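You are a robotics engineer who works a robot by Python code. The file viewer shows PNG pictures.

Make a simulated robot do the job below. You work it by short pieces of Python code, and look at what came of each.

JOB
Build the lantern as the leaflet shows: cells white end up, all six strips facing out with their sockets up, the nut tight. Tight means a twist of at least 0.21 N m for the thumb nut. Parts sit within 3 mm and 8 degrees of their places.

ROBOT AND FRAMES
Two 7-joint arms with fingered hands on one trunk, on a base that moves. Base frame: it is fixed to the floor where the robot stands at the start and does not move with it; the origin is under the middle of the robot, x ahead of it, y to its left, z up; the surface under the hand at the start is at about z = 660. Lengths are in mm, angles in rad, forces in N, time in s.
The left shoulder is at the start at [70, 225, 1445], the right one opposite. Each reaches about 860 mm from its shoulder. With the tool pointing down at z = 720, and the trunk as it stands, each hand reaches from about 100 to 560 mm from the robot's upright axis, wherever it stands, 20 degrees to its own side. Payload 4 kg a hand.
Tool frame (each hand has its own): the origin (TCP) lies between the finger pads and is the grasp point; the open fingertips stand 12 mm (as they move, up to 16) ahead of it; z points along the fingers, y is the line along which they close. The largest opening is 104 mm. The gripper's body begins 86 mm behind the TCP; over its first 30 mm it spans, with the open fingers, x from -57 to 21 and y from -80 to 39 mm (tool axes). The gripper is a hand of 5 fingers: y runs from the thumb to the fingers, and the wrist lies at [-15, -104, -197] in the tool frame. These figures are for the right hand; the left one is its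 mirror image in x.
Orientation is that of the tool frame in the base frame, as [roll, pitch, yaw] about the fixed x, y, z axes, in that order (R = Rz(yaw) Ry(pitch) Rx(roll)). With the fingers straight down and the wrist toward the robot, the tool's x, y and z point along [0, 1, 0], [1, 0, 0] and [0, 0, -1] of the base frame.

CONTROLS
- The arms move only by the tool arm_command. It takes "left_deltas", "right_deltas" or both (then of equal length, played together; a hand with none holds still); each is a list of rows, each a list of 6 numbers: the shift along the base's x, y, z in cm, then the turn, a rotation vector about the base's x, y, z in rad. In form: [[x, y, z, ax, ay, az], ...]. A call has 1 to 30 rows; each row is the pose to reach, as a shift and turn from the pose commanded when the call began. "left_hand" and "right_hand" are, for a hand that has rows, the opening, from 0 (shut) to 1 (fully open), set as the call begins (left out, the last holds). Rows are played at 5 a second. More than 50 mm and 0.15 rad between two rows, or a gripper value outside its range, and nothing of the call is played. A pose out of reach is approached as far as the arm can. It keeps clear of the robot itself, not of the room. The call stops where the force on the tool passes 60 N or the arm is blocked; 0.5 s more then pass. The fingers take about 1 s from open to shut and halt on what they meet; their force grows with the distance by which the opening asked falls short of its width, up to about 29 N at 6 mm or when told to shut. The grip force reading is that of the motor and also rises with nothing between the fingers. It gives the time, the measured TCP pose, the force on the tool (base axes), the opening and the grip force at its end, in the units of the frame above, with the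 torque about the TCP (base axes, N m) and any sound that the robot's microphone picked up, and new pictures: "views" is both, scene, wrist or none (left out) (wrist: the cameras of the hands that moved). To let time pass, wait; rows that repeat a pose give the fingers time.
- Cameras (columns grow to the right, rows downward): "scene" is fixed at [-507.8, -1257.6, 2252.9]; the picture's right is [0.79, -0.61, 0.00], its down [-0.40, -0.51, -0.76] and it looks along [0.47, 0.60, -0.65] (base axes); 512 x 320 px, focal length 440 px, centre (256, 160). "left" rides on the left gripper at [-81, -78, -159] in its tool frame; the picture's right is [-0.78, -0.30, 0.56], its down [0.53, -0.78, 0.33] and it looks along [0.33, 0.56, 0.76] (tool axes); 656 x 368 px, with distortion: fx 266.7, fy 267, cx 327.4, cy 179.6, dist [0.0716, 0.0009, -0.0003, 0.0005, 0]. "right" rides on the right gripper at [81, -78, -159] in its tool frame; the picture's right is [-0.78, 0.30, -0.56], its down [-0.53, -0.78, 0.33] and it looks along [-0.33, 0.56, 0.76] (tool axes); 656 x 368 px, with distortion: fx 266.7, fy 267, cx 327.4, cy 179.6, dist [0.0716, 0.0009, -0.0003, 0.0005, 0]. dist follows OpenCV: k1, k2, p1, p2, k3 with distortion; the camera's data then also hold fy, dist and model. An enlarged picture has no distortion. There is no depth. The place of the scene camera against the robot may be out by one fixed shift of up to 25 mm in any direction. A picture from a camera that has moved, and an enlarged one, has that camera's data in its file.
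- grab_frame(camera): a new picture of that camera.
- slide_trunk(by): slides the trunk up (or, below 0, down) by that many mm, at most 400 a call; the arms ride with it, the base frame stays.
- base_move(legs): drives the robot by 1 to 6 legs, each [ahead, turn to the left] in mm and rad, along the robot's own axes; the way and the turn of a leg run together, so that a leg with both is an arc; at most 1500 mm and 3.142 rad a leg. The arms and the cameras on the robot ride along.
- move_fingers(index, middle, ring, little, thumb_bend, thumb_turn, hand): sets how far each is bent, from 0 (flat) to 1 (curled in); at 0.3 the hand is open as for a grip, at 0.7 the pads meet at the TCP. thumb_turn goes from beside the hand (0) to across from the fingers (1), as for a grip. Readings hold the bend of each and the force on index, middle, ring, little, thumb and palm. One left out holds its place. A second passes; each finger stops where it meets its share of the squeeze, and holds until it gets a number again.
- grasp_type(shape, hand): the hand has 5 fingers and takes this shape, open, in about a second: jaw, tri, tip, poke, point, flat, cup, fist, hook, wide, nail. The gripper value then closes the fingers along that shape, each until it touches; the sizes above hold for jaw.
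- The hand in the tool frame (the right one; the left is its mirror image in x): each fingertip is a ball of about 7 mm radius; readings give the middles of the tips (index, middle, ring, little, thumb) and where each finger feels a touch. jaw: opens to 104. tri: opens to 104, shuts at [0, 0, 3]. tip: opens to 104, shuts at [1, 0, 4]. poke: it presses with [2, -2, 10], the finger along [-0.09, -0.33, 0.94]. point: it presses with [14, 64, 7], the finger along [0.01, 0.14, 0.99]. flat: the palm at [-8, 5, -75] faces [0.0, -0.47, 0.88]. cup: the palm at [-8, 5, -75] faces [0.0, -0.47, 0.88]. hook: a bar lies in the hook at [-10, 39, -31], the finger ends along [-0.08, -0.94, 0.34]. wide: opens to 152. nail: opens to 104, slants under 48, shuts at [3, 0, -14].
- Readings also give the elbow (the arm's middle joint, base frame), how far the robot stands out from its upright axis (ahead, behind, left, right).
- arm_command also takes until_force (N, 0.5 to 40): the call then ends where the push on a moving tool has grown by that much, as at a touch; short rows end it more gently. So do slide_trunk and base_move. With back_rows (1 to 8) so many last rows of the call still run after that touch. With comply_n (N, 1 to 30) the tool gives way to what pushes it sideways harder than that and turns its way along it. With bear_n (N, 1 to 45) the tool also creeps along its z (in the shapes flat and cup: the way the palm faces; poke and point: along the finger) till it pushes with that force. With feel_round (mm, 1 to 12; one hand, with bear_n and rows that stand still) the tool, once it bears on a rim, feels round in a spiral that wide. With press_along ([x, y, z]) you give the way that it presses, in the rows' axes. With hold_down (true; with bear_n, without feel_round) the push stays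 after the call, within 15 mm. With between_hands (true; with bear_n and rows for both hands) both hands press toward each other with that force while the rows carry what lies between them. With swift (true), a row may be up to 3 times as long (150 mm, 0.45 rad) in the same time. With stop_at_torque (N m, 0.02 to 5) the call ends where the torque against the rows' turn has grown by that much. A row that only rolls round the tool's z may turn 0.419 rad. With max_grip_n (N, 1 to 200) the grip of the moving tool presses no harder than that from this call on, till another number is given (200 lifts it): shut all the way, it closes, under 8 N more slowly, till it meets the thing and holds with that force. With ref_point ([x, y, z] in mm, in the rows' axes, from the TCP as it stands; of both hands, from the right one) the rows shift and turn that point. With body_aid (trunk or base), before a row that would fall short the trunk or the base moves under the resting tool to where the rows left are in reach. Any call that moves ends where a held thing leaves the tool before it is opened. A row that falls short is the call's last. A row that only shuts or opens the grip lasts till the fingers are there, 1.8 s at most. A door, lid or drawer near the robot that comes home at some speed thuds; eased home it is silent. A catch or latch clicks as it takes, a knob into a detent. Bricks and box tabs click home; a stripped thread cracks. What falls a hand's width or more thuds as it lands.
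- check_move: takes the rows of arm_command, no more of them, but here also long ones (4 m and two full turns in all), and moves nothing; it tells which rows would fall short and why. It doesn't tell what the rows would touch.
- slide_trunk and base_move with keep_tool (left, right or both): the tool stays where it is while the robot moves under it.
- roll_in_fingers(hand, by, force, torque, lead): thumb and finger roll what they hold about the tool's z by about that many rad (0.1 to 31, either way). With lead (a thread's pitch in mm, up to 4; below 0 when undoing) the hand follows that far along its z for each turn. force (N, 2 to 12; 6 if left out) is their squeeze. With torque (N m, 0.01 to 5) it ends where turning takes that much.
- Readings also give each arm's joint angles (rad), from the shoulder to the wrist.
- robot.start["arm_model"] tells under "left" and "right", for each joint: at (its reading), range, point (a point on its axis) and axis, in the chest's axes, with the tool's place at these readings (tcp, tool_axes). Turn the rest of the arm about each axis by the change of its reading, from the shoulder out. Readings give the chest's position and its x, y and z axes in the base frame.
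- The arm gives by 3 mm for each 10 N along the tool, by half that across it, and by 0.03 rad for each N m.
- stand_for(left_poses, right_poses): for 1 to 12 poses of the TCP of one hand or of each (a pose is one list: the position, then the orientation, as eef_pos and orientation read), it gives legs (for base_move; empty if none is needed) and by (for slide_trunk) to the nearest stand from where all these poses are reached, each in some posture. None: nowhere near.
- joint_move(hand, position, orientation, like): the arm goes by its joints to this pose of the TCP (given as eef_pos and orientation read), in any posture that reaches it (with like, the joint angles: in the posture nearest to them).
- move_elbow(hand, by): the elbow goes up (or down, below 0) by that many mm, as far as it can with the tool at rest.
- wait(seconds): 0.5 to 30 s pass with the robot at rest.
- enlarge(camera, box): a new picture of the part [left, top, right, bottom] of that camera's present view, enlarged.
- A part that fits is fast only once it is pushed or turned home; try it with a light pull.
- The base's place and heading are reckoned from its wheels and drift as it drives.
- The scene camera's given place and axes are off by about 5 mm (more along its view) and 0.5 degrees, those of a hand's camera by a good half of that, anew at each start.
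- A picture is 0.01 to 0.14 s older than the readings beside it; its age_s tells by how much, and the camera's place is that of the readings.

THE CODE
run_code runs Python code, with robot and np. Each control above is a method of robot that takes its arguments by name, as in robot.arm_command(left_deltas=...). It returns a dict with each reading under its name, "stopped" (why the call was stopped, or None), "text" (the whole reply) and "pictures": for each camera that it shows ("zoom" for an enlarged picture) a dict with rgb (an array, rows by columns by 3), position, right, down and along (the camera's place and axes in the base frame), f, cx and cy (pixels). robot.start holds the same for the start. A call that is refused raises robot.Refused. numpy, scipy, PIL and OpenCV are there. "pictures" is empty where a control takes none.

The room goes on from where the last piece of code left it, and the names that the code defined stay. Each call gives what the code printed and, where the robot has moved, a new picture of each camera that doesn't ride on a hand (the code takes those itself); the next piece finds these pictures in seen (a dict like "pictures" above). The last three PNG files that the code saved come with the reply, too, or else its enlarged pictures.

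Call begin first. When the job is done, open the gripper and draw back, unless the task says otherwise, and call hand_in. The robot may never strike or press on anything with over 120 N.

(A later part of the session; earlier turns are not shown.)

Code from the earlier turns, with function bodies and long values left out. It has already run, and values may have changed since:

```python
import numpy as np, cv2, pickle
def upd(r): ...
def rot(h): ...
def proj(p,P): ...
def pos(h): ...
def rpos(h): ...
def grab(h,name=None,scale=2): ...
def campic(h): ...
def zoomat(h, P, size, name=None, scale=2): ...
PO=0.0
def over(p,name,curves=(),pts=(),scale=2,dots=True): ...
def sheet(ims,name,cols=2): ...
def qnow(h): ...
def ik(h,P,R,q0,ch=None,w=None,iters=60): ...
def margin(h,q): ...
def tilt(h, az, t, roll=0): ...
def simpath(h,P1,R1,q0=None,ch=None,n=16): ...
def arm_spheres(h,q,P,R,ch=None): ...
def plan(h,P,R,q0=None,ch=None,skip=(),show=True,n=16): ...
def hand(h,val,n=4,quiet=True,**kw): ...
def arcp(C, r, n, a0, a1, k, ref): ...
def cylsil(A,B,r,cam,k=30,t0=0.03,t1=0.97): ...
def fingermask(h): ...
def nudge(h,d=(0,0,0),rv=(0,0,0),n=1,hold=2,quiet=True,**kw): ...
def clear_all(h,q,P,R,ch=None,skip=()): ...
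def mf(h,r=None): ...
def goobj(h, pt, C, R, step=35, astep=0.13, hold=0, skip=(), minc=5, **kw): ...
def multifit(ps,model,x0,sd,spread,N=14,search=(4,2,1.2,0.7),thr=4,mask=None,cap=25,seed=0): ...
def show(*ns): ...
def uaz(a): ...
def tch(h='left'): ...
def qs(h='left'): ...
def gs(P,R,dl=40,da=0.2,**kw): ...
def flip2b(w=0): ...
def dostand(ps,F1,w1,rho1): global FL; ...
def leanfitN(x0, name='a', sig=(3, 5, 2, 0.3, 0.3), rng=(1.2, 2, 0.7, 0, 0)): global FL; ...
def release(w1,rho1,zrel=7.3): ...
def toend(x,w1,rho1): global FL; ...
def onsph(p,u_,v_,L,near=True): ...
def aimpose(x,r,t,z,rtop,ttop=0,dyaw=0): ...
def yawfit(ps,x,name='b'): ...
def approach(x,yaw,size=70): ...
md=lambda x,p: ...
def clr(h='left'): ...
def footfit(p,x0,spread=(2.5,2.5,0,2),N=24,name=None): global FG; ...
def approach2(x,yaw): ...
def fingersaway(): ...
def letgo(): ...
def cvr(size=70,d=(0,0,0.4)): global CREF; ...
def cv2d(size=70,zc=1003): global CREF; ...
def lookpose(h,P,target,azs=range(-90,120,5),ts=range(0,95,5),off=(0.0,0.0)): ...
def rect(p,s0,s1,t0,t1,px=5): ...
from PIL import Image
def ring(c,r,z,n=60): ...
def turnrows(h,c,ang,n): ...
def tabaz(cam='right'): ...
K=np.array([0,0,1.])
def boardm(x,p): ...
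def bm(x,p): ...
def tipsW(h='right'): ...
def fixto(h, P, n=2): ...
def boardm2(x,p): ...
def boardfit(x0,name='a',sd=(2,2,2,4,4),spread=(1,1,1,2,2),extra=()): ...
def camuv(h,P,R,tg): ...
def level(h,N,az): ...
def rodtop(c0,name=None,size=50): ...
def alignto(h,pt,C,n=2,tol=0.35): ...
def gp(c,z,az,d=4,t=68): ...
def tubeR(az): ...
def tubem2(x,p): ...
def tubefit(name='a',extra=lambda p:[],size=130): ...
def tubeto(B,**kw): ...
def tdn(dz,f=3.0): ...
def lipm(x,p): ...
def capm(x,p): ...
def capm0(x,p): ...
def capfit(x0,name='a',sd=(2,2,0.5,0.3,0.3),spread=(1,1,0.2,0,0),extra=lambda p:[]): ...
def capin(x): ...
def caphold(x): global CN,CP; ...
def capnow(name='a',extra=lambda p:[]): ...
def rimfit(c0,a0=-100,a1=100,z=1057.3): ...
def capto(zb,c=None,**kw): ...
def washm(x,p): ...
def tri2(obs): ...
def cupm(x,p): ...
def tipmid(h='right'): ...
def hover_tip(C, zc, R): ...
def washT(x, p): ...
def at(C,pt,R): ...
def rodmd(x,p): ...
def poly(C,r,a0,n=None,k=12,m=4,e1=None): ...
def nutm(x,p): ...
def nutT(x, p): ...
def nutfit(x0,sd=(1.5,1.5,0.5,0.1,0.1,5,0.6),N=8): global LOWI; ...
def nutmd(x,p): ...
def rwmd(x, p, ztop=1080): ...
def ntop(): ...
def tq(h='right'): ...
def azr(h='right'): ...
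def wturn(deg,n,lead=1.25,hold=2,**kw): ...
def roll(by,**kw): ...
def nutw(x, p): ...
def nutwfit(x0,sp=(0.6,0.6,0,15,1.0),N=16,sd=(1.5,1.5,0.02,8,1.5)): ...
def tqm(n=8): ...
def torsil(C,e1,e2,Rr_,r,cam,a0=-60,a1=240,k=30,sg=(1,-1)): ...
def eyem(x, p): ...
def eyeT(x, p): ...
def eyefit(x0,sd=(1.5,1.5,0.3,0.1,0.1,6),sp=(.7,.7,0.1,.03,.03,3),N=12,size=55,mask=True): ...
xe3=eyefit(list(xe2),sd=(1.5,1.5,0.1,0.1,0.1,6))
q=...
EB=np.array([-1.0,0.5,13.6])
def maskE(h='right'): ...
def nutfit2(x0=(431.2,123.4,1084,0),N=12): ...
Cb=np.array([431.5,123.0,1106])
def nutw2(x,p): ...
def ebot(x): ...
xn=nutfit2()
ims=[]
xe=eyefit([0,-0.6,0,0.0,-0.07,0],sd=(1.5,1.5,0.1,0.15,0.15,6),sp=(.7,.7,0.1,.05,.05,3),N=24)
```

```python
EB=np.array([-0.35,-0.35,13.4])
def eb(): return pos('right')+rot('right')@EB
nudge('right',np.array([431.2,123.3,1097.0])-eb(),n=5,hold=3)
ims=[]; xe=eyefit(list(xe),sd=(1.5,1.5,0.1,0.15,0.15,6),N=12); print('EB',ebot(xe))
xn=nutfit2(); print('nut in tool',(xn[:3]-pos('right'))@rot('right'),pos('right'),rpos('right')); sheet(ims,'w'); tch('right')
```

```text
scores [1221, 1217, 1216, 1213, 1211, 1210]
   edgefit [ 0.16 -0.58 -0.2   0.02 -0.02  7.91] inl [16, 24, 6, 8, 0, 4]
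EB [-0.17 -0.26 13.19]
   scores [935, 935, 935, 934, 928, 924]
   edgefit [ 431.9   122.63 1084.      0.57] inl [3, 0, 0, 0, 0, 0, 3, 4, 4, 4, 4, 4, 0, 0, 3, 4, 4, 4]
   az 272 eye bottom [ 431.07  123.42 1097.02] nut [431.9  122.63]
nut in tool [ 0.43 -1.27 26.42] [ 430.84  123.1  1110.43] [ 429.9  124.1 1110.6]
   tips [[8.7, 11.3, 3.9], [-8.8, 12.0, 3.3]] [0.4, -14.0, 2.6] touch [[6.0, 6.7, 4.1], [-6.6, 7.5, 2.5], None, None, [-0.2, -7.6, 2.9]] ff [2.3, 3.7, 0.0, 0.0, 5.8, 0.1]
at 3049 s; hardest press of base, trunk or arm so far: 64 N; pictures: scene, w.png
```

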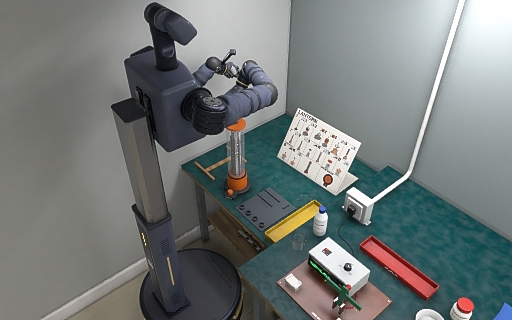

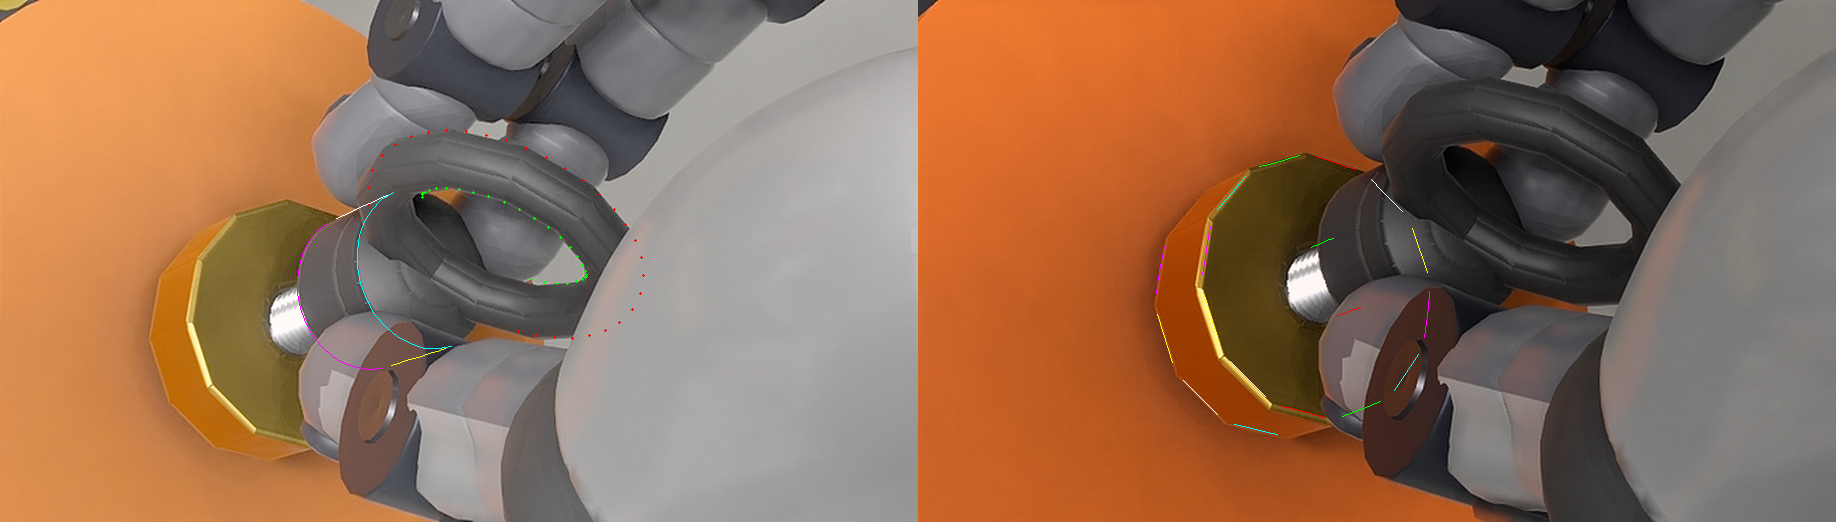

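```python
nudge('right',rot('right')@np.array([0.5,-0.7,0]),n=2,hold=2)
ims=[]; xn=nutfit2(); print('nut in tool',(xn[:3]-pos('right'))@rot('right'))
r=nudge('right',(0,0,-11),n=22,hold=0,quiet=False,until_force=2); print(eb()); tch('right')
upd(robot.wait(seconds=0.6)); print(mf('right'))
xe=eyefit(list(xe),sd=(1.5,1.5,0.3,0.15,0.15,6),N=12); print('EB',ebot(xe)); sheet(ims,'w')
```

```text
scores [907, 901, 898, 882, 882, 881]
   edgefit [ 431.49  123.79 1084.     -0.09] inl [2, 0, 0, 0, 0, 0, 2, 4, 4, 4, 4, 4, 0, 0, 4, 4, 4, 4]
   az 272 eye bottom [ 431.76  122.91 1097.09] nut [431.49 123.79]
nut in tool [-1.27 -0.22 26.49]
right pos [ 430.5  122.3 1101.4] rpy [179.5  -0.2 -88.3] F [0.8, 0.7, -0.4] T [0.01, -0.02, 0.02] gap 10.4 ff [1.4, 2.8, 0.0, 0.0, 3.7, 0.0]
   STOPPED: stopped in row 21 (right hand): the force on the tool changed by as much as was asked; the commanded pose now lies on the row's line, as far along as the tool got
[ 431.76  122.91 1088.  ]
   tips [[8.3, 8.3, 3.4], [-9.4, 10.5, 3.2]] [-1.2, -11.6, 2.0] touch [[6.9, 7.4, 2.7], [-5.9, 7.0, 8.2], None, None, [-0.8, -8.0, 3.7]] ff [1.4, 2.8, 0.0, 0.0, 3.7, 0.0]
[-0.28  0.26  0.24]
   scores [952, 861, 845, 837, 752, 750]
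   edgefit [ 0.37 -0.17 -0.31  0.03 -0.   12.76] inl [14, 25, 1, 9, 0, 0]
EB [-0.07 -0.11 13.08]
at 3055 s; hardest press of base, trunk or arm so far: 64 N; pictures: scene, w.png
```

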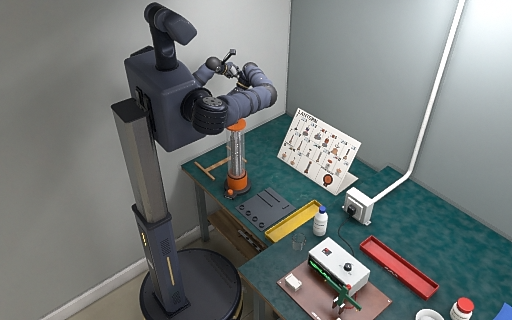

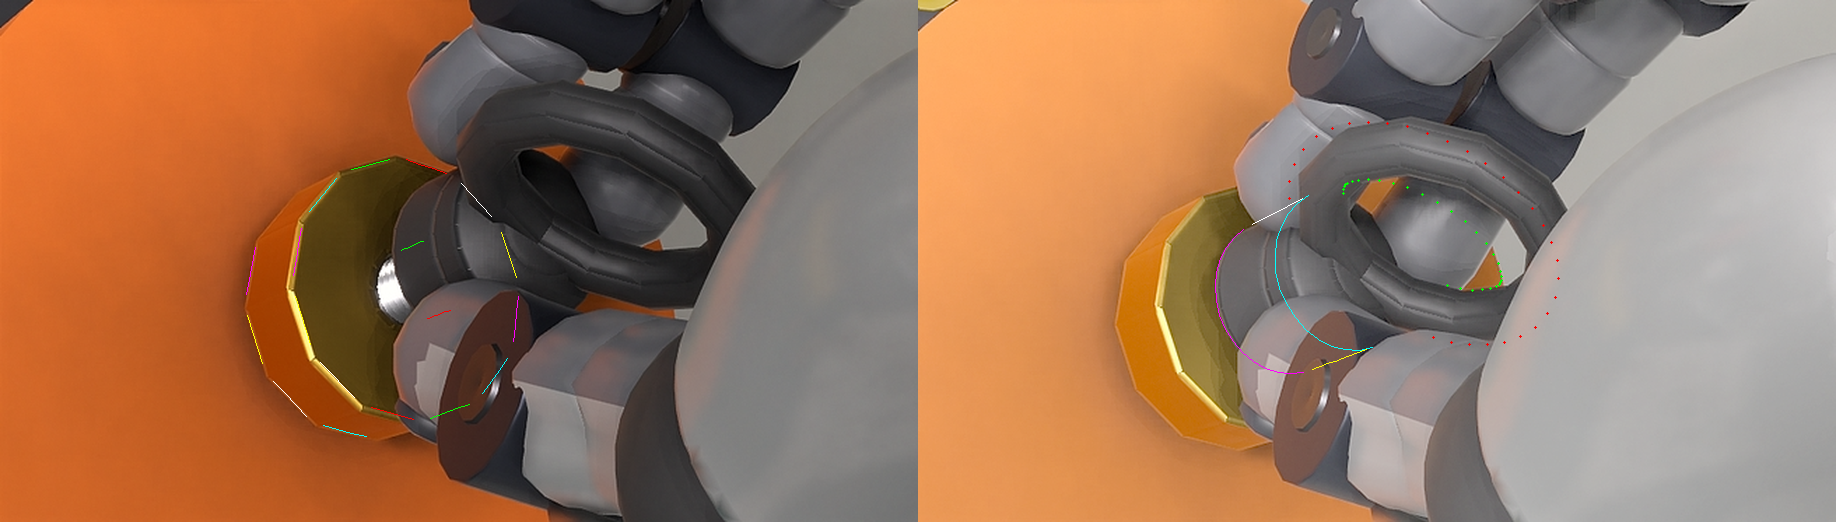

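```python
def gam(p,g=0.6,scale=1.4,curves=()):
    q=dict(p); q['rgb']=np.clip(255*(p['rgb']/255.)**g,0,255).astype(np.uint8); return over(q,None,curves,scale=scale)
pz=zoomat('right',[431.3,123.3,1100],45)
ps=zoomat('scene',[431-4,123-23,1095],110)
ims=[gam(pz),gam(ps,0.7,1.7)]
xe=eyefit([0,0,-2,0,0,15],sd=(1.5,1.5,2,0.2,0.2,10),sp=(1,1,1.5,.1,.1,8),N=40); print('EB',ebot(xe)); sheet(ims,'w')
```

```text
scores [1102, 1099, 1093, 1093, 1084, 1028]
   edgefit [ 0.12 -0.48 -1.78 -0.06  0.08 10.77] inl [15, 21, 7, 9, 0, 0]
EB [ 0.95 -1.53 11.55]
at 3055 s; hardest press of base, trunk or arm so far: 64 N; pictures: w.png
```

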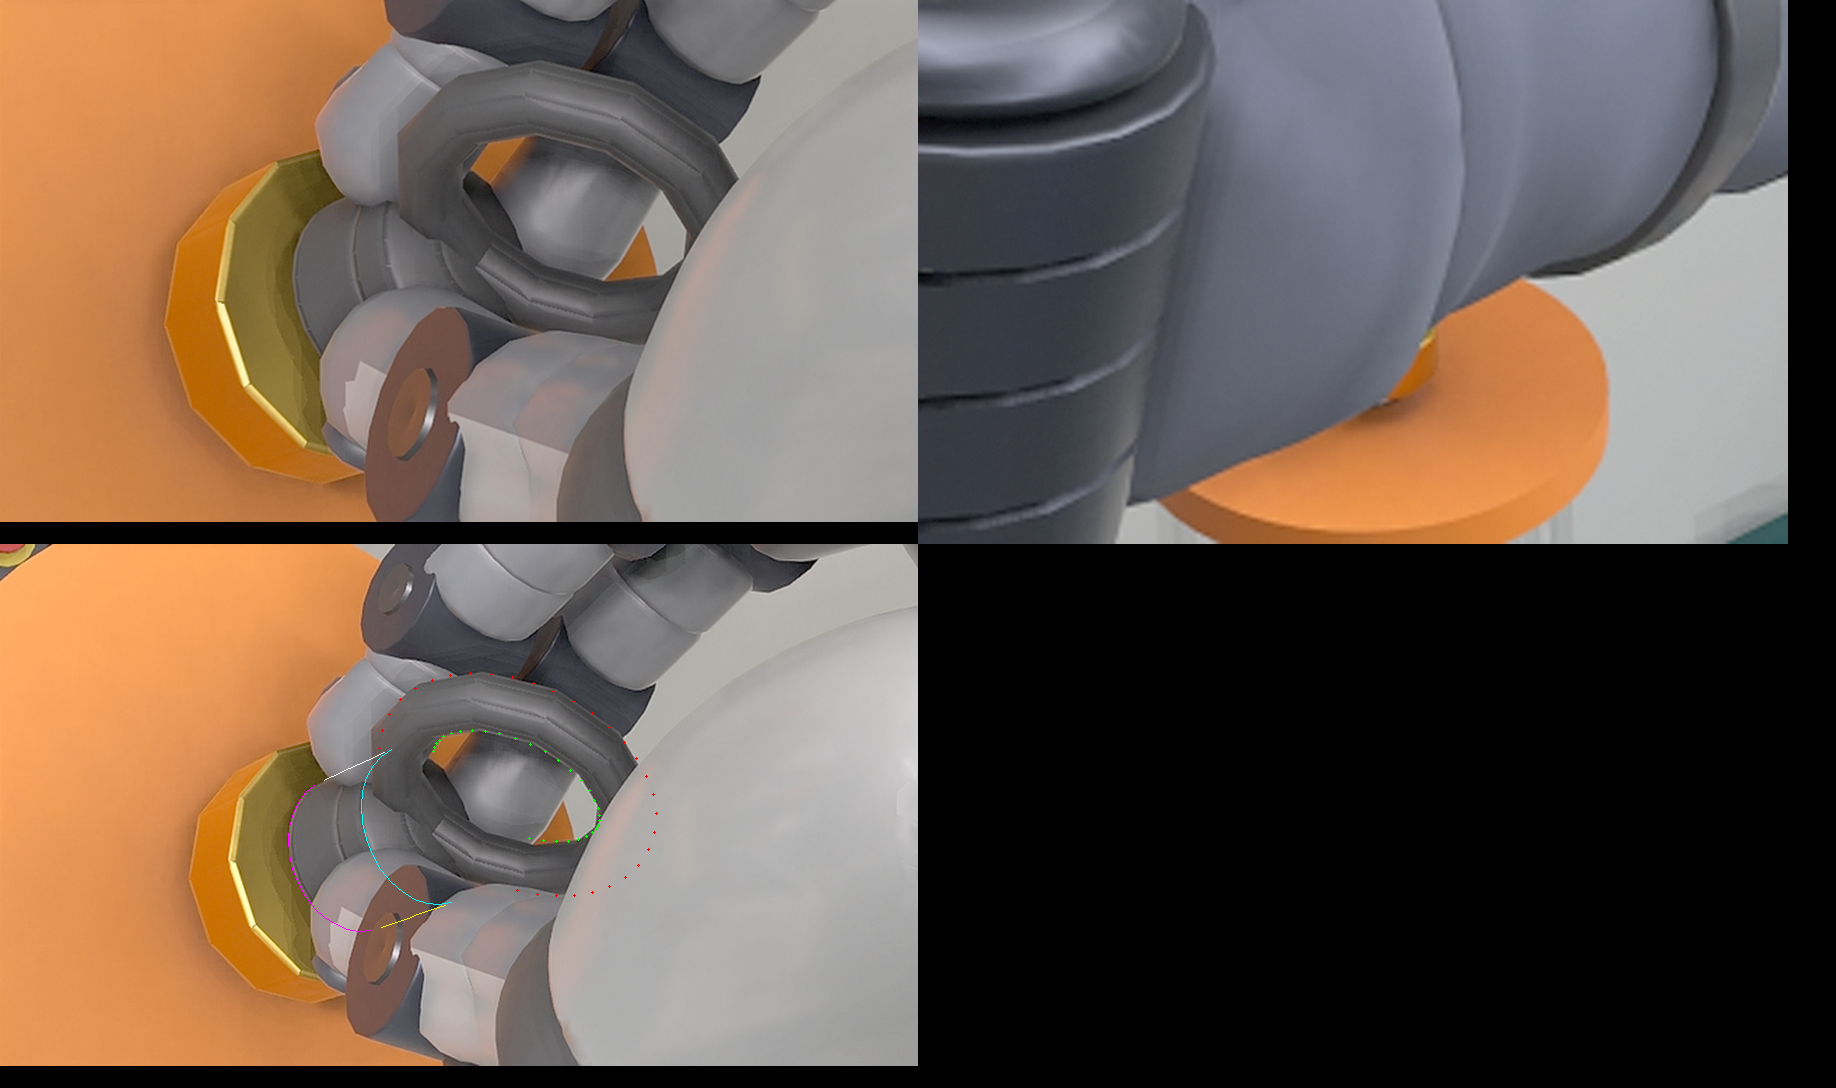

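```python
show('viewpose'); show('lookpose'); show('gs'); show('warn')
c=campic('left'); print(c['position'],c['along'],c['right'],c['down']); print(proj(c,np.array([431,123,1095.])))
```

```text
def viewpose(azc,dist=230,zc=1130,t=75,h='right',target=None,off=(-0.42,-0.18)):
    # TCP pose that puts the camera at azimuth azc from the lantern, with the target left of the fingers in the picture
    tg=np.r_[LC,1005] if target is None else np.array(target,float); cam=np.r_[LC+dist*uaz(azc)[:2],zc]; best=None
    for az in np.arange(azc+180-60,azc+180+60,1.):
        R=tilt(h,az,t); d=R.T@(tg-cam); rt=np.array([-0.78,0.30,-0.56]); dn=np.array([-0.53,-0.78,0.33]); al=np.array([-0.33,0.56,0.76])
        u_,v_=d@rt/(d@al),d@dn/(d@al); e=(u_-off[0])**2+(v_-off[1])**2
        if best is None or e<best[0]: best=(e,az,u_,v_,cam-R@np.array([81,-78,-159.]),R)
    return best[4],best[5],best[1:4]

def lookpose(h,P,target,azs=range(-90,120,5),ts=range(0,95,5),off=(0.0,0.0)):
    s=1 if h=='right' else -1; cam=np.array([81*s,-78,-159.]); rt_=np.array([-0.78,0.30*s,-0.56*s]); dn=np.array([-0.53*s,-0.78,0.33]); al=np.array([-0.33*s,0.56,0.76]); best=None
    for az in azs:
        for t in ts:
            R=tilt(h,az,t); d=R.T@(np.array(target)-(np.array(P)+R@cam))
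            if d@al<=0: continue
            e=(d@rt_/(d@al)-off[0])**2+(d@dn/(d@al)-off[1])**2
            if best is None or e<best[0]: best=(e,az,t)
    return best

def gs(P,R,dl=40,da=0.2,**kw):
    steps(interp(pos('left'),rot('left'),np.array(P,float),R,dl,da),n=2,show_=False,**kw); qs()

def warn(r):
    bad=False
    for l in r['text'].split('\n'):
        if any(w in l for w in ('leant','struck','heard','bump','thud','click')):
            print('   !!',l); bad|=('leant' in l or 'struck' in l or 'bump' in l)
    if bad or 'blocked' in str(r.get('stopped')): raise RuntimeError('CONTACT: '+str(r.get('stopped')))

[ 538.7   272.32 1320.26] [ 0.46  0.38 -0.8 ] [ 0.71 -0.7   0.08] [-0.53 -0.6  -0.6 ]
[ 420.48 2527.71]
at 3055 s; hardest press of base, trunk or arm so far: 64 N; pictures: none, as the robot has not moved
```

```python
tg=np.array([431,123,1095.]); camL=np.array([-81,-78,-159.]); rtL=np.array([-0.78,-0.30,0.56]); dnL=np.array([0.53,-0.78,0.33]); alL=np.array([0.33,0.56,0.76])
WR_,rR_=arm_spheres('right',qnow('right'),pos('right'),rot('right'),None)
cands=[]; q0=qnow('left')
for x in (330,380,430,480):
  for y in (230,270,310):
    for z in (1000,1050,1100):
      for az in (-70,-55,-40,-25):
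        for t in (60,75,90):
            R=tilt('left',az,t); P=np.array([x,y,z],float); cam=P+R@camL; d=R.T@(tg-cam)
            if d@alL<=0: continue
            u,v=d@rtL/(d@alL),d@dnL/(d@alL)
            if abs(u)>1.0 or abs(v)>0.55: continue
            if u<0.2 and v>-0.3: continue
            el=np.degrees(np.arcsin((cam-tg)[2]/np.linalg.norm(cam-tg)))
            if el>25: continue
            q,e=ik('left',P,R,q0)
            if e>1e-3: continue
            cl=clear_all('left',q,P,R); W,r_=arm_spheres('left',q,P,R,None)
            dr=(np.linalg.norm(W[:,None]-WR_[None],axis=2)-r_[:,None]-rR_[None]).min()
            cands.append((min(min(cl.values()),dr),round(dr),x,y,z,az,t,round(el),round(np.linalg.norm(cam-tg)),round(u,2),round(v,2),round(margin('left',q).min(),2),round(cl['wall'])))
cands.sort(reverse=True)
for c in cands[:14]: print([round(float(v),2) for v in c])
```

```text
[103.34, 133.0, 330.0, 270.0, 1050.0, -25.0, 60.0, 23.0, 272.0, 0.98, 0.43, 0.19, 111.0]
[102.99, 133.0, 330.0, 270.0, 1050.0, -25.0, 75.0, 15.0, 296.0, 0.79, 0.49, 0.22, 111.0]
[102.82, 163.0, 330.0, 270.0, 1000.0, -25.0, 90.0, -3.0, 313.0, 0.84, 0.47, 0.27, 114.0]
[102.82, 132.0, 330.0, 270.0, 1050.0, -25.0, 90.0, 7.0, 315.0, 0.62, 0.54, 0.26, 114.0]
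[86.26, 87.0, 330.0, 230.0, 1100.0, -40.0, 90.0, 15.0, 323.0, 0.29, 0.34, 0.19, 91.0]
[86.04, 86.0, 330.0, 230.0, 1100.0, -40.0, 75.0, 24.0, 311.0, 0.41, 0.28, 0.12, 103.0]
[85.62, 138.0, 330.0, 270.0, 1050.0, -40.0, 60.0, 21.0, 290.0, 0.84, 0.22, 0.16, 86.0]
[82.08, 143.0, 330.0, 230.0, 1000.0, -40.0, 60.0, 12.0, 257.0, 0.91, -0.04, 0.24, 126.0]
[82.08, 113.0, 330.0, 230.0, 1050.0, -40.0, 60.0, 23.0, 272.0, 0.68, 0.1, 0.17, 120.0]
[81.7, 143.0, 330.0, 230.0, 1000.0, -40.0, 75.0, 5.0, 286.0, 0.76, 0.08, 0.28, 112.0]
[81.7, 113.0, 330.0, 230.0, 1050.0, -40.0, 75.0, 15.0, 295.0, 0.57, 0.19, 0.2, 107.0]
[81.52, 144.0, 330.0, 230.0, 1000.0, -40.0, 90.0, -3.0, 311.0, 0.63, 0.17, 0.38, 102.0]
[81.52, 113.0, 330.0, 230.0, 1050.0, -40.0, 90.0, 7.0, 313.0, 0.45, 0.26, 0.28, 96.0]
[80.63, 117.0, 380.0, 270.0, 1050.0, -40.0, 60.0, 24.0, 253.0, 0.88, 0.39, 0.32, 81.0]
at 3055 s; hardest press of base, trunk or arm so far: 64 N; pictures: none, as the robot has not moved
```

```python
q=qnow('left')
WP=[([560,300,1130],tilt('left',-28,55)),([450,280,1080],tilt('left',-28,75)),([350,255,1040],tilt('left',-32,88))]
for P,R in WP:
    sp=simpath('left',np.array(P,float),R,q,None,10); dr=1e9
    for qq,e,Pp,Rp in sp:
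        W,r_=arm_spheres('left',qq,Pp,Rp,None); dr=min(dr,(np.linalg.norm(W[:,None]-WR_[None],axis=2)-r_[:,None]-rR_[None]).min())
    q,out,err=plan('left',P,R,q0=q); print('   right hand',round(dr),'wall',out['wall'])
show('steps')
```

```text
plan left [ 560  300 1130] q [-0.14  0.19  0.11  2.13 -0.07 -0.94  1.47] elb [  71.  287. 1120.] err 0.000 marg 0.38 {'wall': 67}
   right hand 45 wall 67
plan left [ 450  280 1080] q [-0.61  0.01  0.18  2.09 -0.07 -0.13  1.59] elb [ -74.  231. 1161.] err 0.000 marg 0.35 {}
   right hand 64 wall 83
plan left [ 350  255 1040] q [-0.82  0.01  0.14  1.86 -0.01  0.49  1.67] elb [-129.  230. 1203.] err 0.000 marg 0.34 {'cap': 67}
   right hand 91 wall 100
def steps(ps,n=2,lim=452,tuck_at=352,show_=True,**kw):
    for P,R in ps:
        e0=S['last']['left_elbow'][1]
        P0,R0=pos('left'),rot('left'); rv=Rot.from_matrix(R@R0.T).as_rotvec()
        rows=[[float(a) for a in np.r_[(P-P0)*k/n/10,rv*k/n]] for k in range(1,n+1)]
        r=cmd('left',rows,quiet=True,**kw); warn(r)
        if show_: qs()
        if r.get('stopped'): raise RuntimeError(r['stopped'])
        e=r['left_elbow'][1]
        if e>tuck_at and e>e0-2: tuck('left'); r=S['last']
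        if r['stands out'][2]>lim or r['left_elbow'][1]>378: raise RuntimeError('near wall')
at 3055 s; hardest press of base, trunk or arm so far: 64 N; pictures: none, as the robot has not moved
```

```python
gs([585,315,1090],tilt('left',-28,55))
gs([450,290,1055],tilt('left',-28,75))
gs([350,258,1040],tilt('left',-32,86))
upd(robot.wait(seconds=0.6))
pl=grab('left'); pz=zoomat('left',[431,123,1098],75)
sheet([over(pl,None,scale=1.4),gam(pz,0.6)],'w'); print(pl['position']); tch('right')
```

```text
[86.9, 293.3, 1119.0] [-0.105, 0.211, 0.103, 1.963, -0.073, -0.813, 1.496] out 394.0
     [-69.7, 236.4, 1158.4] [-0.592, 0.03, 0.19, 2.002, -0.209, -0.066, 1.749] out 372.0
     [-133.9, 218.3, 1203.9] [-0.826, -0.033, 0.18, 1.895, -0.133, 0.449, 1.756] out 342.0
[ 182.37  273.13 1129.14]
   tips [[9.4, 9.1, 3.1], [-9.4, 10.5, 3.2]] [0.0, -11.3, 2.1] touch [[6.1, 6.8, 3.7], [-5.7, 7.4, 8.2], None, None, [-0.3, -8.1, 2.5]] ff [1.4, 3.2, 0.1, 0.0, 3.7, 0.1]
at 3064 s; hardest press of base, trunk or arm so far: 64 N; pictures: scene, w.png
```

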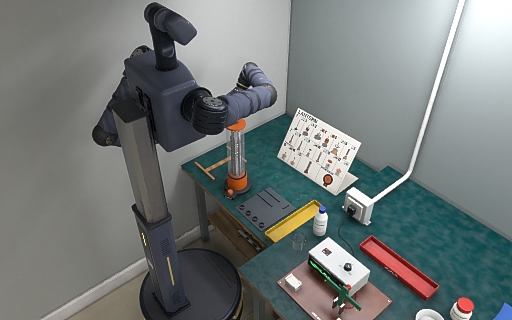

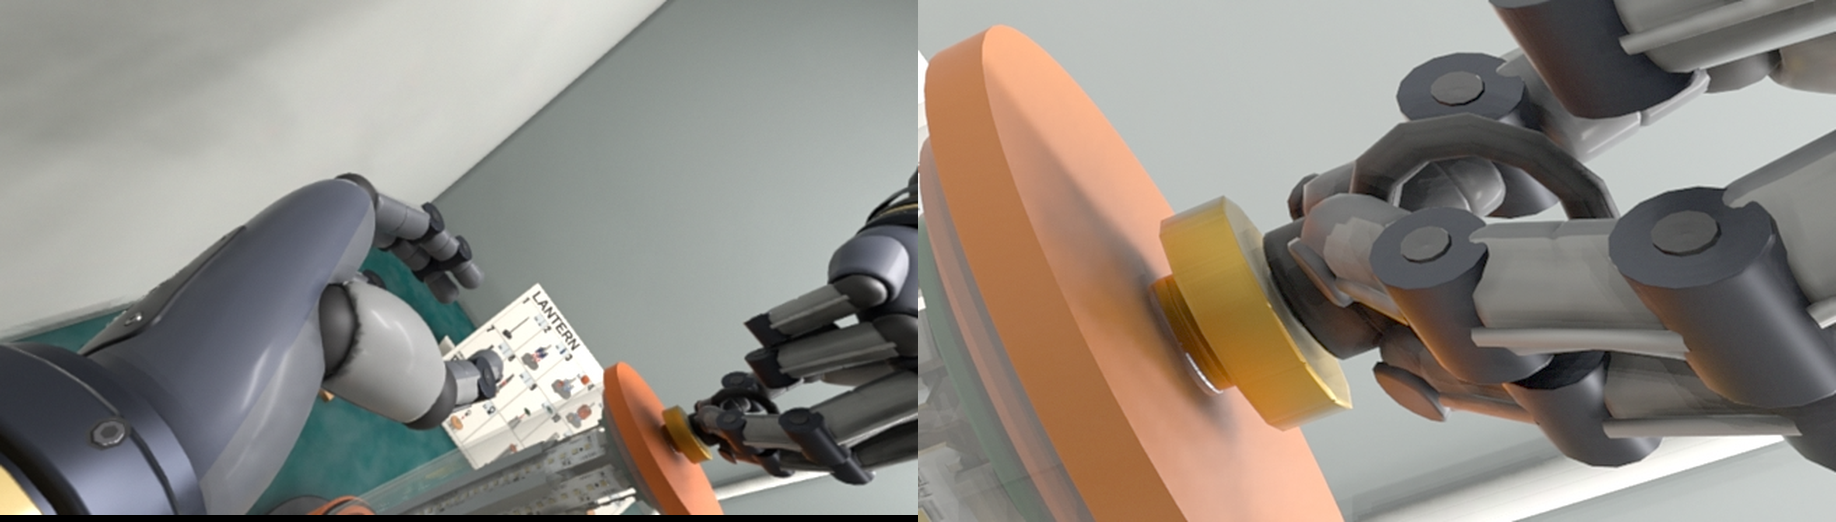

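```python
def upright(p,C,g=0.55,scale=2.0,curves=()):
    a=proj(p,np.array(C,float)); b=proj(p,np.array(C,float)+[0,0,10.]); ang=np.degrees(np.arctan2(-(b-a)[1],(b-a)[0]))
    im=gam(p,g,scale,curves); return im.rotate(90-ang,resample=Image.BICUBIC,center=tuple((a-PO+0.5)*scale),expand=False)
def sideview(size=60,C=(431,123,1090),curves=None):
    p=zoomat('left',np.array(C,float),size); return p
pz=sideview()
def nutside(x,p):
    C=np.array(x[:3]); u=(p['position']-np.array([431,123.4,0]))[:2]; u/=np.linalg.norm(u)
    idx=[i for i in range(12) if uaz(15+30*i)[:2]@u>0.3]; low=poly(C-K*10.2,15.0,0); tp=poly(C-K*0.3,15.0,0)
    return [low[i] for i in idx]+[tp[i] for i in idx]+cylsil(C-K*9.5,C-K*1,14.85,p['position'],k=8)
xs=multifit([pz],nutside,[431.3,123.3,1084],(3,3,3),(1.5,1.5,1.5),N=16,search=(2,1,0.5))
def colside(x,p):
    C=np.r_[xs[:2],xs[2]+x[0]]+np.array([x[1],x[2],0]); n=np.array([x[3],x[4],1.]); n/=np.linalg.norm(n)
    return [arcp(C,8.9,n,-85,85,24,p['position'])]+cylsil(C+n*0.5,C+n*5,8.9,p['position'],k=8)
xc=multifit([pz],colside,[1.5,0,0,0,0],(3,.7,.7,.15,.15),(1,.3,.3,.05,.05),N=16,search=(2,1,0.5))
sheet([upright(pz,xs,curves=nutside(xs,pz)+colside(xc,pz))],'w',cols=1)
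```

```text
scores [1175, 1175, 1175, 1110, 655, 655]
   edgefit [ 428.8   124.77 1083.88] inl [4, 4, 4, 4, 4, 4, 4, 4, 8, 8]
   scores [984, 982, 982, 982, 981, 981]
   edgefit [ 2.34  1.08 -1.15 -0.19  0.13] inl [24, 8, 8]
at 3064 s; hardest press of base, trunk or arm so far: 64 N; pictures: w.png
```

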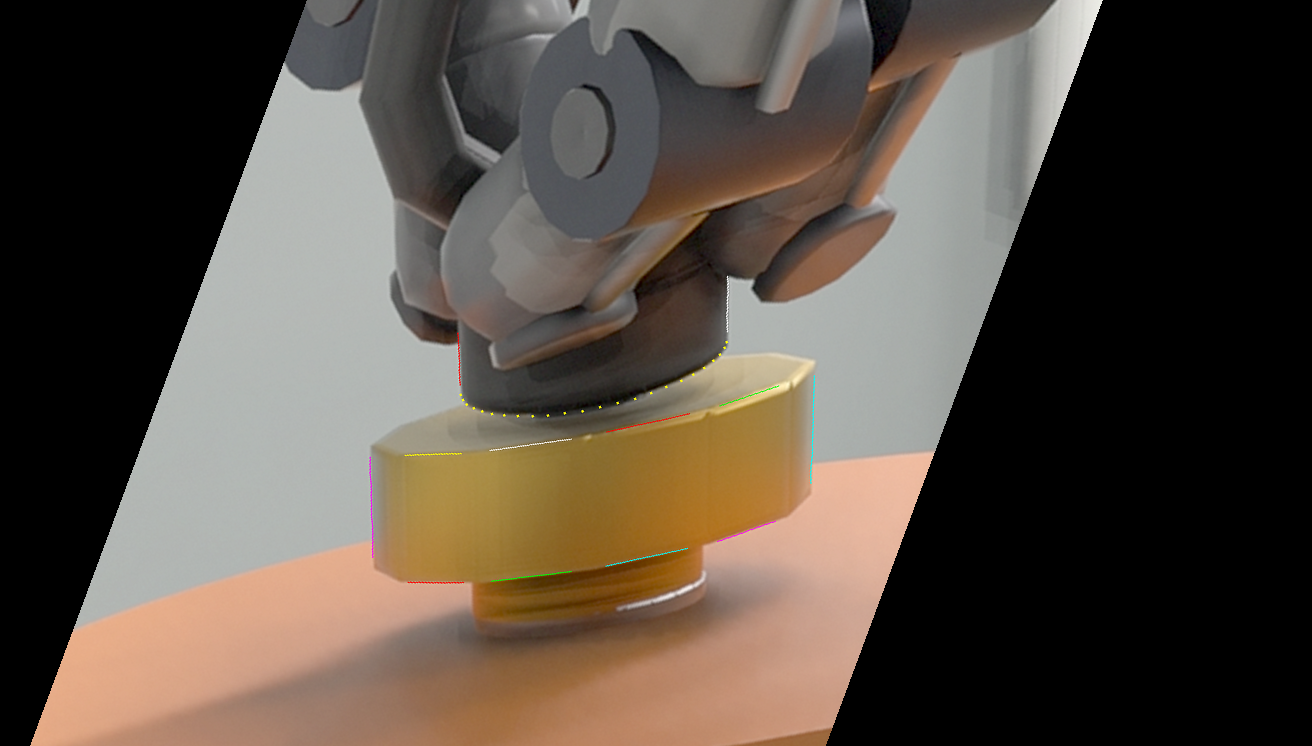

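```python
r=hand('right',0,n=3,max_grip_n=2)
r=hand('right',0.32,n=7,quiet=False); tch('right')
def side(ims,x0=(1.5,0,0,0,0),size=60):
    global xs
    pz=sideview(size)
    xs=multifit([pz],nutside,xs,(2,2,2),(0.7,0.7,0.7),N=6,search=(1.5,1,0.5))
    xc=multifit([pz],colside,x0,(3,.3,.3,.15,.15),(1,.2,.2,.04,.04),N=12,search=(2,1,0.5))
    ims.append(upright(pz,xs,scale=1.4,curves=nutside(xs,pz)+colside(xc,pz))); return xc
ims=[]; xc=side(ims)
xe=eyefit([0,0,1,0,0,10],sd=(1.5,1.5,1,0.2,0.2,10),sp=(1,1,1,.05,.05,8),N=24); print('EB',ebot(xe)); sheet(ims,'w')
```

```text
right pos [ 430.5  122.3 1101.2] rpy [179.5  -0.2 -88.3] F [-0.2, -0.9, 0.2] T [0.02, 0.02, -0.01] gap 32.4 ff [0.0, 0.0, 0.0, 0.1, 0.1, 0.1]
   tips [[9.6, 23.2, 3.7], [-8.6, 23.0, 3.2]] [-0.4, -24.2, 3.3] touch None ff [0.0, 0.0, 0.0, 0.1, 0.1, 0.1]
   scores [1172, 1172, 1172, 1172, 1142, 692]
   edgefit [ 428.83  124.72 1083.8 ] inl [4, 4, 4, 4, 4, 4, 4, 3, 8, 8]
   scores [771, 769, 769, 769, 768, 768]
   edgefit [ 2.12  0.22 -0.   -0.11  0.04] inl [23, 2, 8]
   scores [2041, 2015, 2014, 2014, 2011, 2004]
   edgefit [-0.45  0.32  0.35 -0.    0.08  4.06] inl [17, 24, 13, 16, 8, 6]
EB [-0.4  -0.73 13.71]
at 3067 s; hardest press of base, trunk or arm so far: 64 N; pictures: scene, w.png
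```

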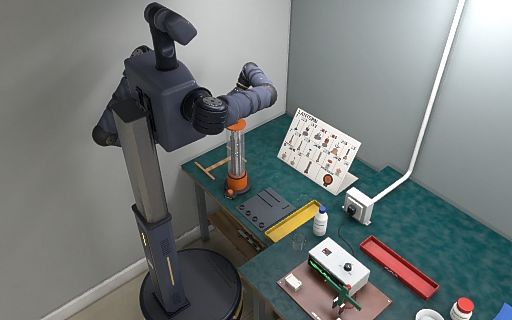

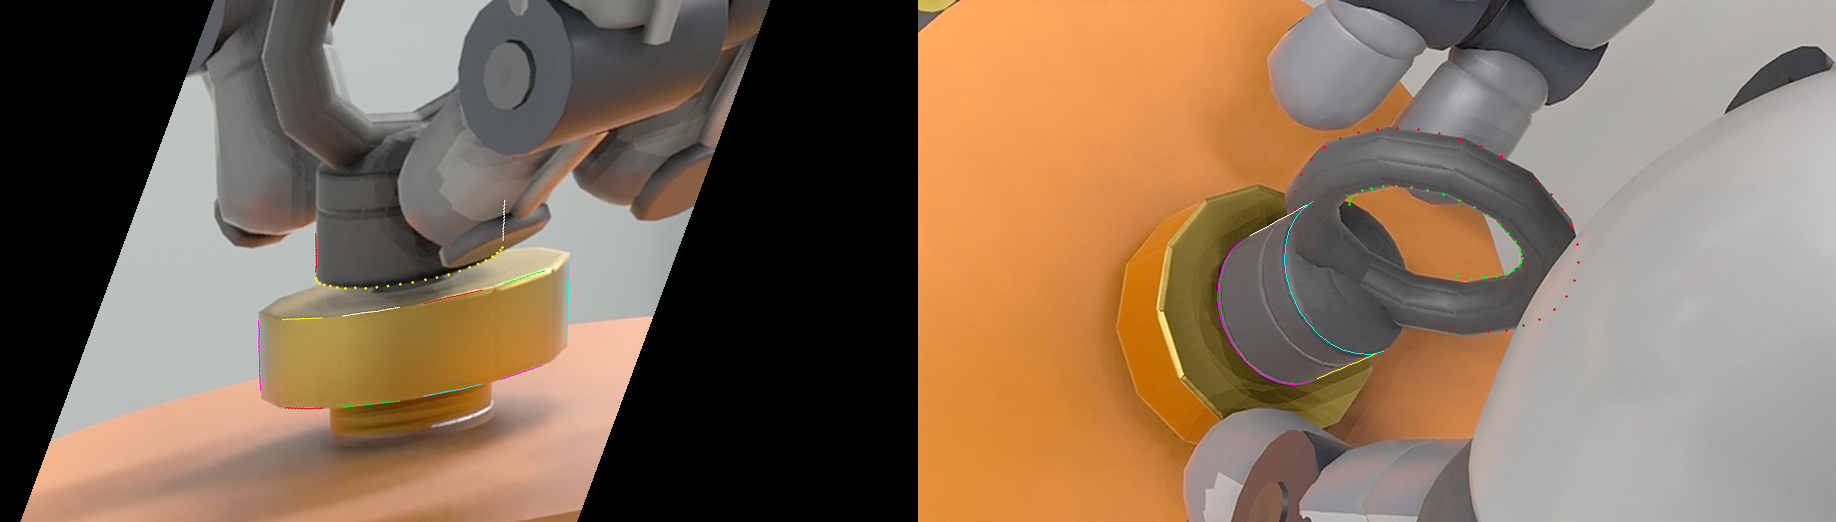

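```python
r=nudge('right',(0,0,26),n=6,hold=2,quiet=False,until_force=2)
ims=[]; xn=nutfit2(); print('nut in tool',(xn[:3]-pos('right'))@rot('right'))
xe=eyefit([-0.4,0.3,26.3,0,0.08,4],sd=(1.5,1.5,1,0.2,0.2,10),sp=(.7,.7,.5,.03,.03,4),N=12); print('EB',ebot(xe))
for o in (0.14,0.10,0.07):
    r=hand('right',o,n=6,max_grip_n=6); print(o,mf('right')); tch('right')
    if np.linalg.norm(mf('right')[:2])>2: break
xc=side(ims,size=80)
xe=eyefit([-0.4,0.0,26.3,0,0.03,4],sd=(1.5,1.5,1,0.2,0.2,10),sp=(.7,.7,.5,.04,.04,4),N=16); print('EB',ebot(xe)); sheet(ims,'w')
```

```text
right pos [ 431.7  122.1 1125.7] rpy [179.6  -0.2 -88.3] F [-0.1, 0.8, 0.3] T [-0.01, -0.03, -0.04] gap 32.4 ff [0.0, 0.0, 0.0, 0.0, 0.1, 0.1]
   scores [1057, 1056, 1055, 1051, 1031, 1003]
   edgefit [ 430.47  123.47 1084.      0.4 ] inl [4, 0, 0, 0, 0, 0, 2, 2, 4, 4, 4, 4, 4, 5, 4, 4, 4, 4]
   az 272 eye bottom [ 431.81  122.81 1113.66] nut [430.47 123.47]
nut in tool [-1.14  0.74 43.06]
   scores [2101, 2099, 2098, 2098, 2097, 2095]
   edgefit [-0.97  1.1  26.35 -0.01  0.08  3.88] inl [21, 26, 15, 16, 2, 5]
EB [-0.78 -0.02 39.7 ]
0.14 [-0.29  0.09  0.01]
   tips [[9.0, 14.2, 3.9], [-9.3, 14.2, 3.3]] [-0.2, -16.4, 2.8] touch None ff [0.0, 0.0, 0.0, 0.0, 0.0, 0.0]
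0.1 [ 0.16 -0.01 -0.09]
   tips [[9.2, 12.2, 4.8], [-8.9, 13.9, 3.8]] [0.2, -13.6, 2.7] touch None ff [0.0, 0.0, 0.0, 0.1, 0.0, 0.1]
0.07 [ 0.11 -0.28 -0.12]
   tips [[9.1, 11.3, 3.8], [-8.5, 10.6, 3.6]] [0.0, -12.3, 2.7] touch None ff [0.1, 0.0, 0.0, 0.1, 0.1, 0.0]
   scores [1180, 1179, 1178, 1178, 1178, 790]
   edgefit [ 428.99  124.7  1083.82] inl [4, 4, 4, 4, 4, 4, 2, 2, 8, 8]
   scores [1000, 1000, 1000, 1000, 1000, 1000]
   edgefit [ 1.91  0.41 -0.21 -0.02  0.01] inl [24, 8, 8]
   scores [1323, 1272, 1206, 1187, 1177, 1047]
   edgefit [-0.03 -0.69 26.11  0.02 -0.02  0.76] inl [17, 11, 12, 16, 3, 2]
EB [-0.32 -0.48 39.51]
at 3074 s; hardest press of base, trunk or arm so far: 64 N; pictures: scene, w.png
```

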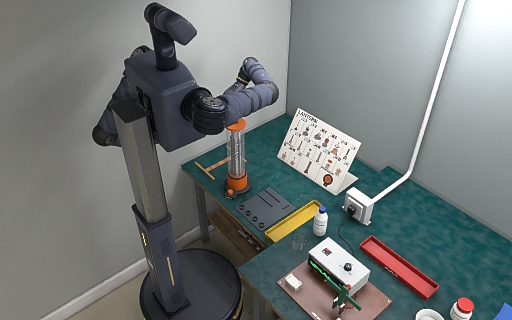

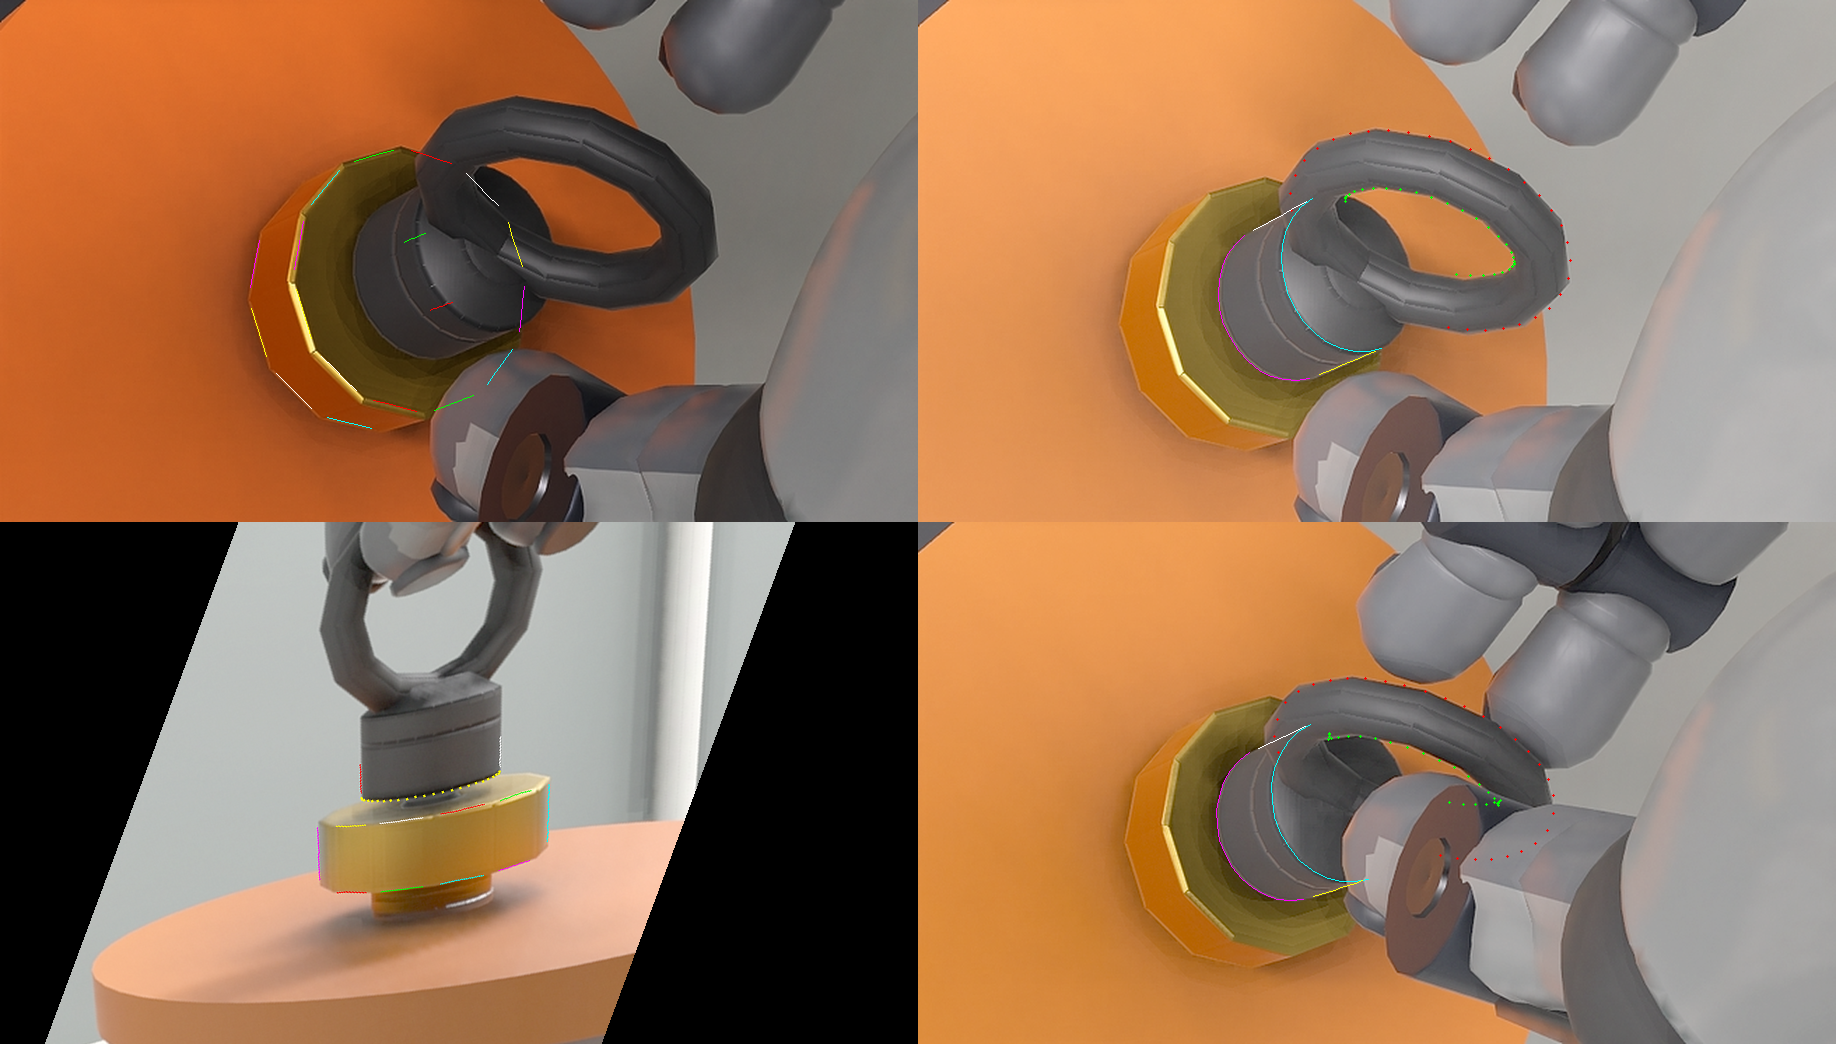

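```python
r=hand('right',0.03,n=5,max_grip_n=6); tch('right')
r=hand('right',0,n=6,max_grip_n=6); tch('right'); print(mf('right'))
ims=[]; xc=side(ims,size=80)
NT=np.array([-0.5,0.0,0])
nudge('right',(0,0,-0.5),n=1,hold=2); print(mf('right'))
for k in range(3):
    r=wturn(30,5,stop_at_torque=0.08)
    if r['stopped'] or np.linalg.norm(mf('right')[:2])>2.5: break
tch('right'); xc=side(ims,size=80); sheet(ims,'w')
```

```text
tips [[9.4, 9.3, 3.8], [-8.7, 8.3, 2.6]] [-0.4, -7.9, 1.1] touch [[8.2, 3.8, 4.1], [-9.4, 3.1, 3.7], None, None, [-0.5, -1.1, 2.5]] ff [2.3, 2.1, 0.0, 0.0, 4.0, 0.1]
   tips [[9.4, 9.3, 3.8], [-8.7, 8.3, 2.6]] [-0.4, -7.9, 1.1] touch [[8.6, 5.0, 3.6], [-7.8, 3.3, 4.5], None, None, [-0.4, -1.6, 1.6]] ff [2.4, 2.2, 0.0, 0.0, 4.2, 0.1]
[-0.26 -0.26 -0.02]
   scores [1179, 1179, 1179, 1179, 1178, 782]
   edgefit [ 428.9   124.8  1083.82] inl [4, 4, 4, 4, 4, 4, 3, 3, 8, 8]
   scores [1000, 1000, 999, 998, 998, 997]
   edgefit [ 2.27  0.58  0.07 -0.05  0.02] inl [24, 8, 8]
[-0.57 -0.51 -0.28]
az 242.0 [ 430.9  122.8 1126.8] F [-0.44  0.11  0.  ] T [-0.03  0.01  0.  ] ff [2.5, 1.9, 0.1, 0.0, 4.0, 0.0] None
az 212.0 [ 430.5  123.1 1126.8] F [-0.26  0.   -0.05] T [ 0.02  0.03 -0.02] ff [2.5, 2.0, 0.0, 0.0, 4.2, 0.1] None
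az 181.9 [ 430.3  124.8 1125.8] F [ 0.01  0.14 -0.03] T [ 0.04  0.01 -0.02] ff [2.2, 2.1, 0.0, 0.0, 4.0, 0.1] None
   tips [[9.4, 9.3, 3.8], [-8.8, 8.6, 3.0]] [-0.4, -7.9, 1.1] touch [[7.2, 4.2, 4.0], [-8.2, 2.9, 3.8], None, None, [0.3, -1.9, 1.5]] ff [2.2, 2.1, 0.0, 0.0, 4.0, 0.1]
   scores [1185, 1185, 1185, 1185, 820, 562]
   edgefit [ 429.25  124.35 1083.39] inl [4, 4, 4, 4, 4, 4, 3, 1, 8, 8]
   scores [1000, 1000, 1000, 1000, 1000, 1000]
   edgefit [ 2.06 -0.09 -0.69 -0.01  0.05] inl [24, 8, 8]
at 3083 s; hardest press of base, trunk or arm so far: 64 N; pictures: scene, w.png
```

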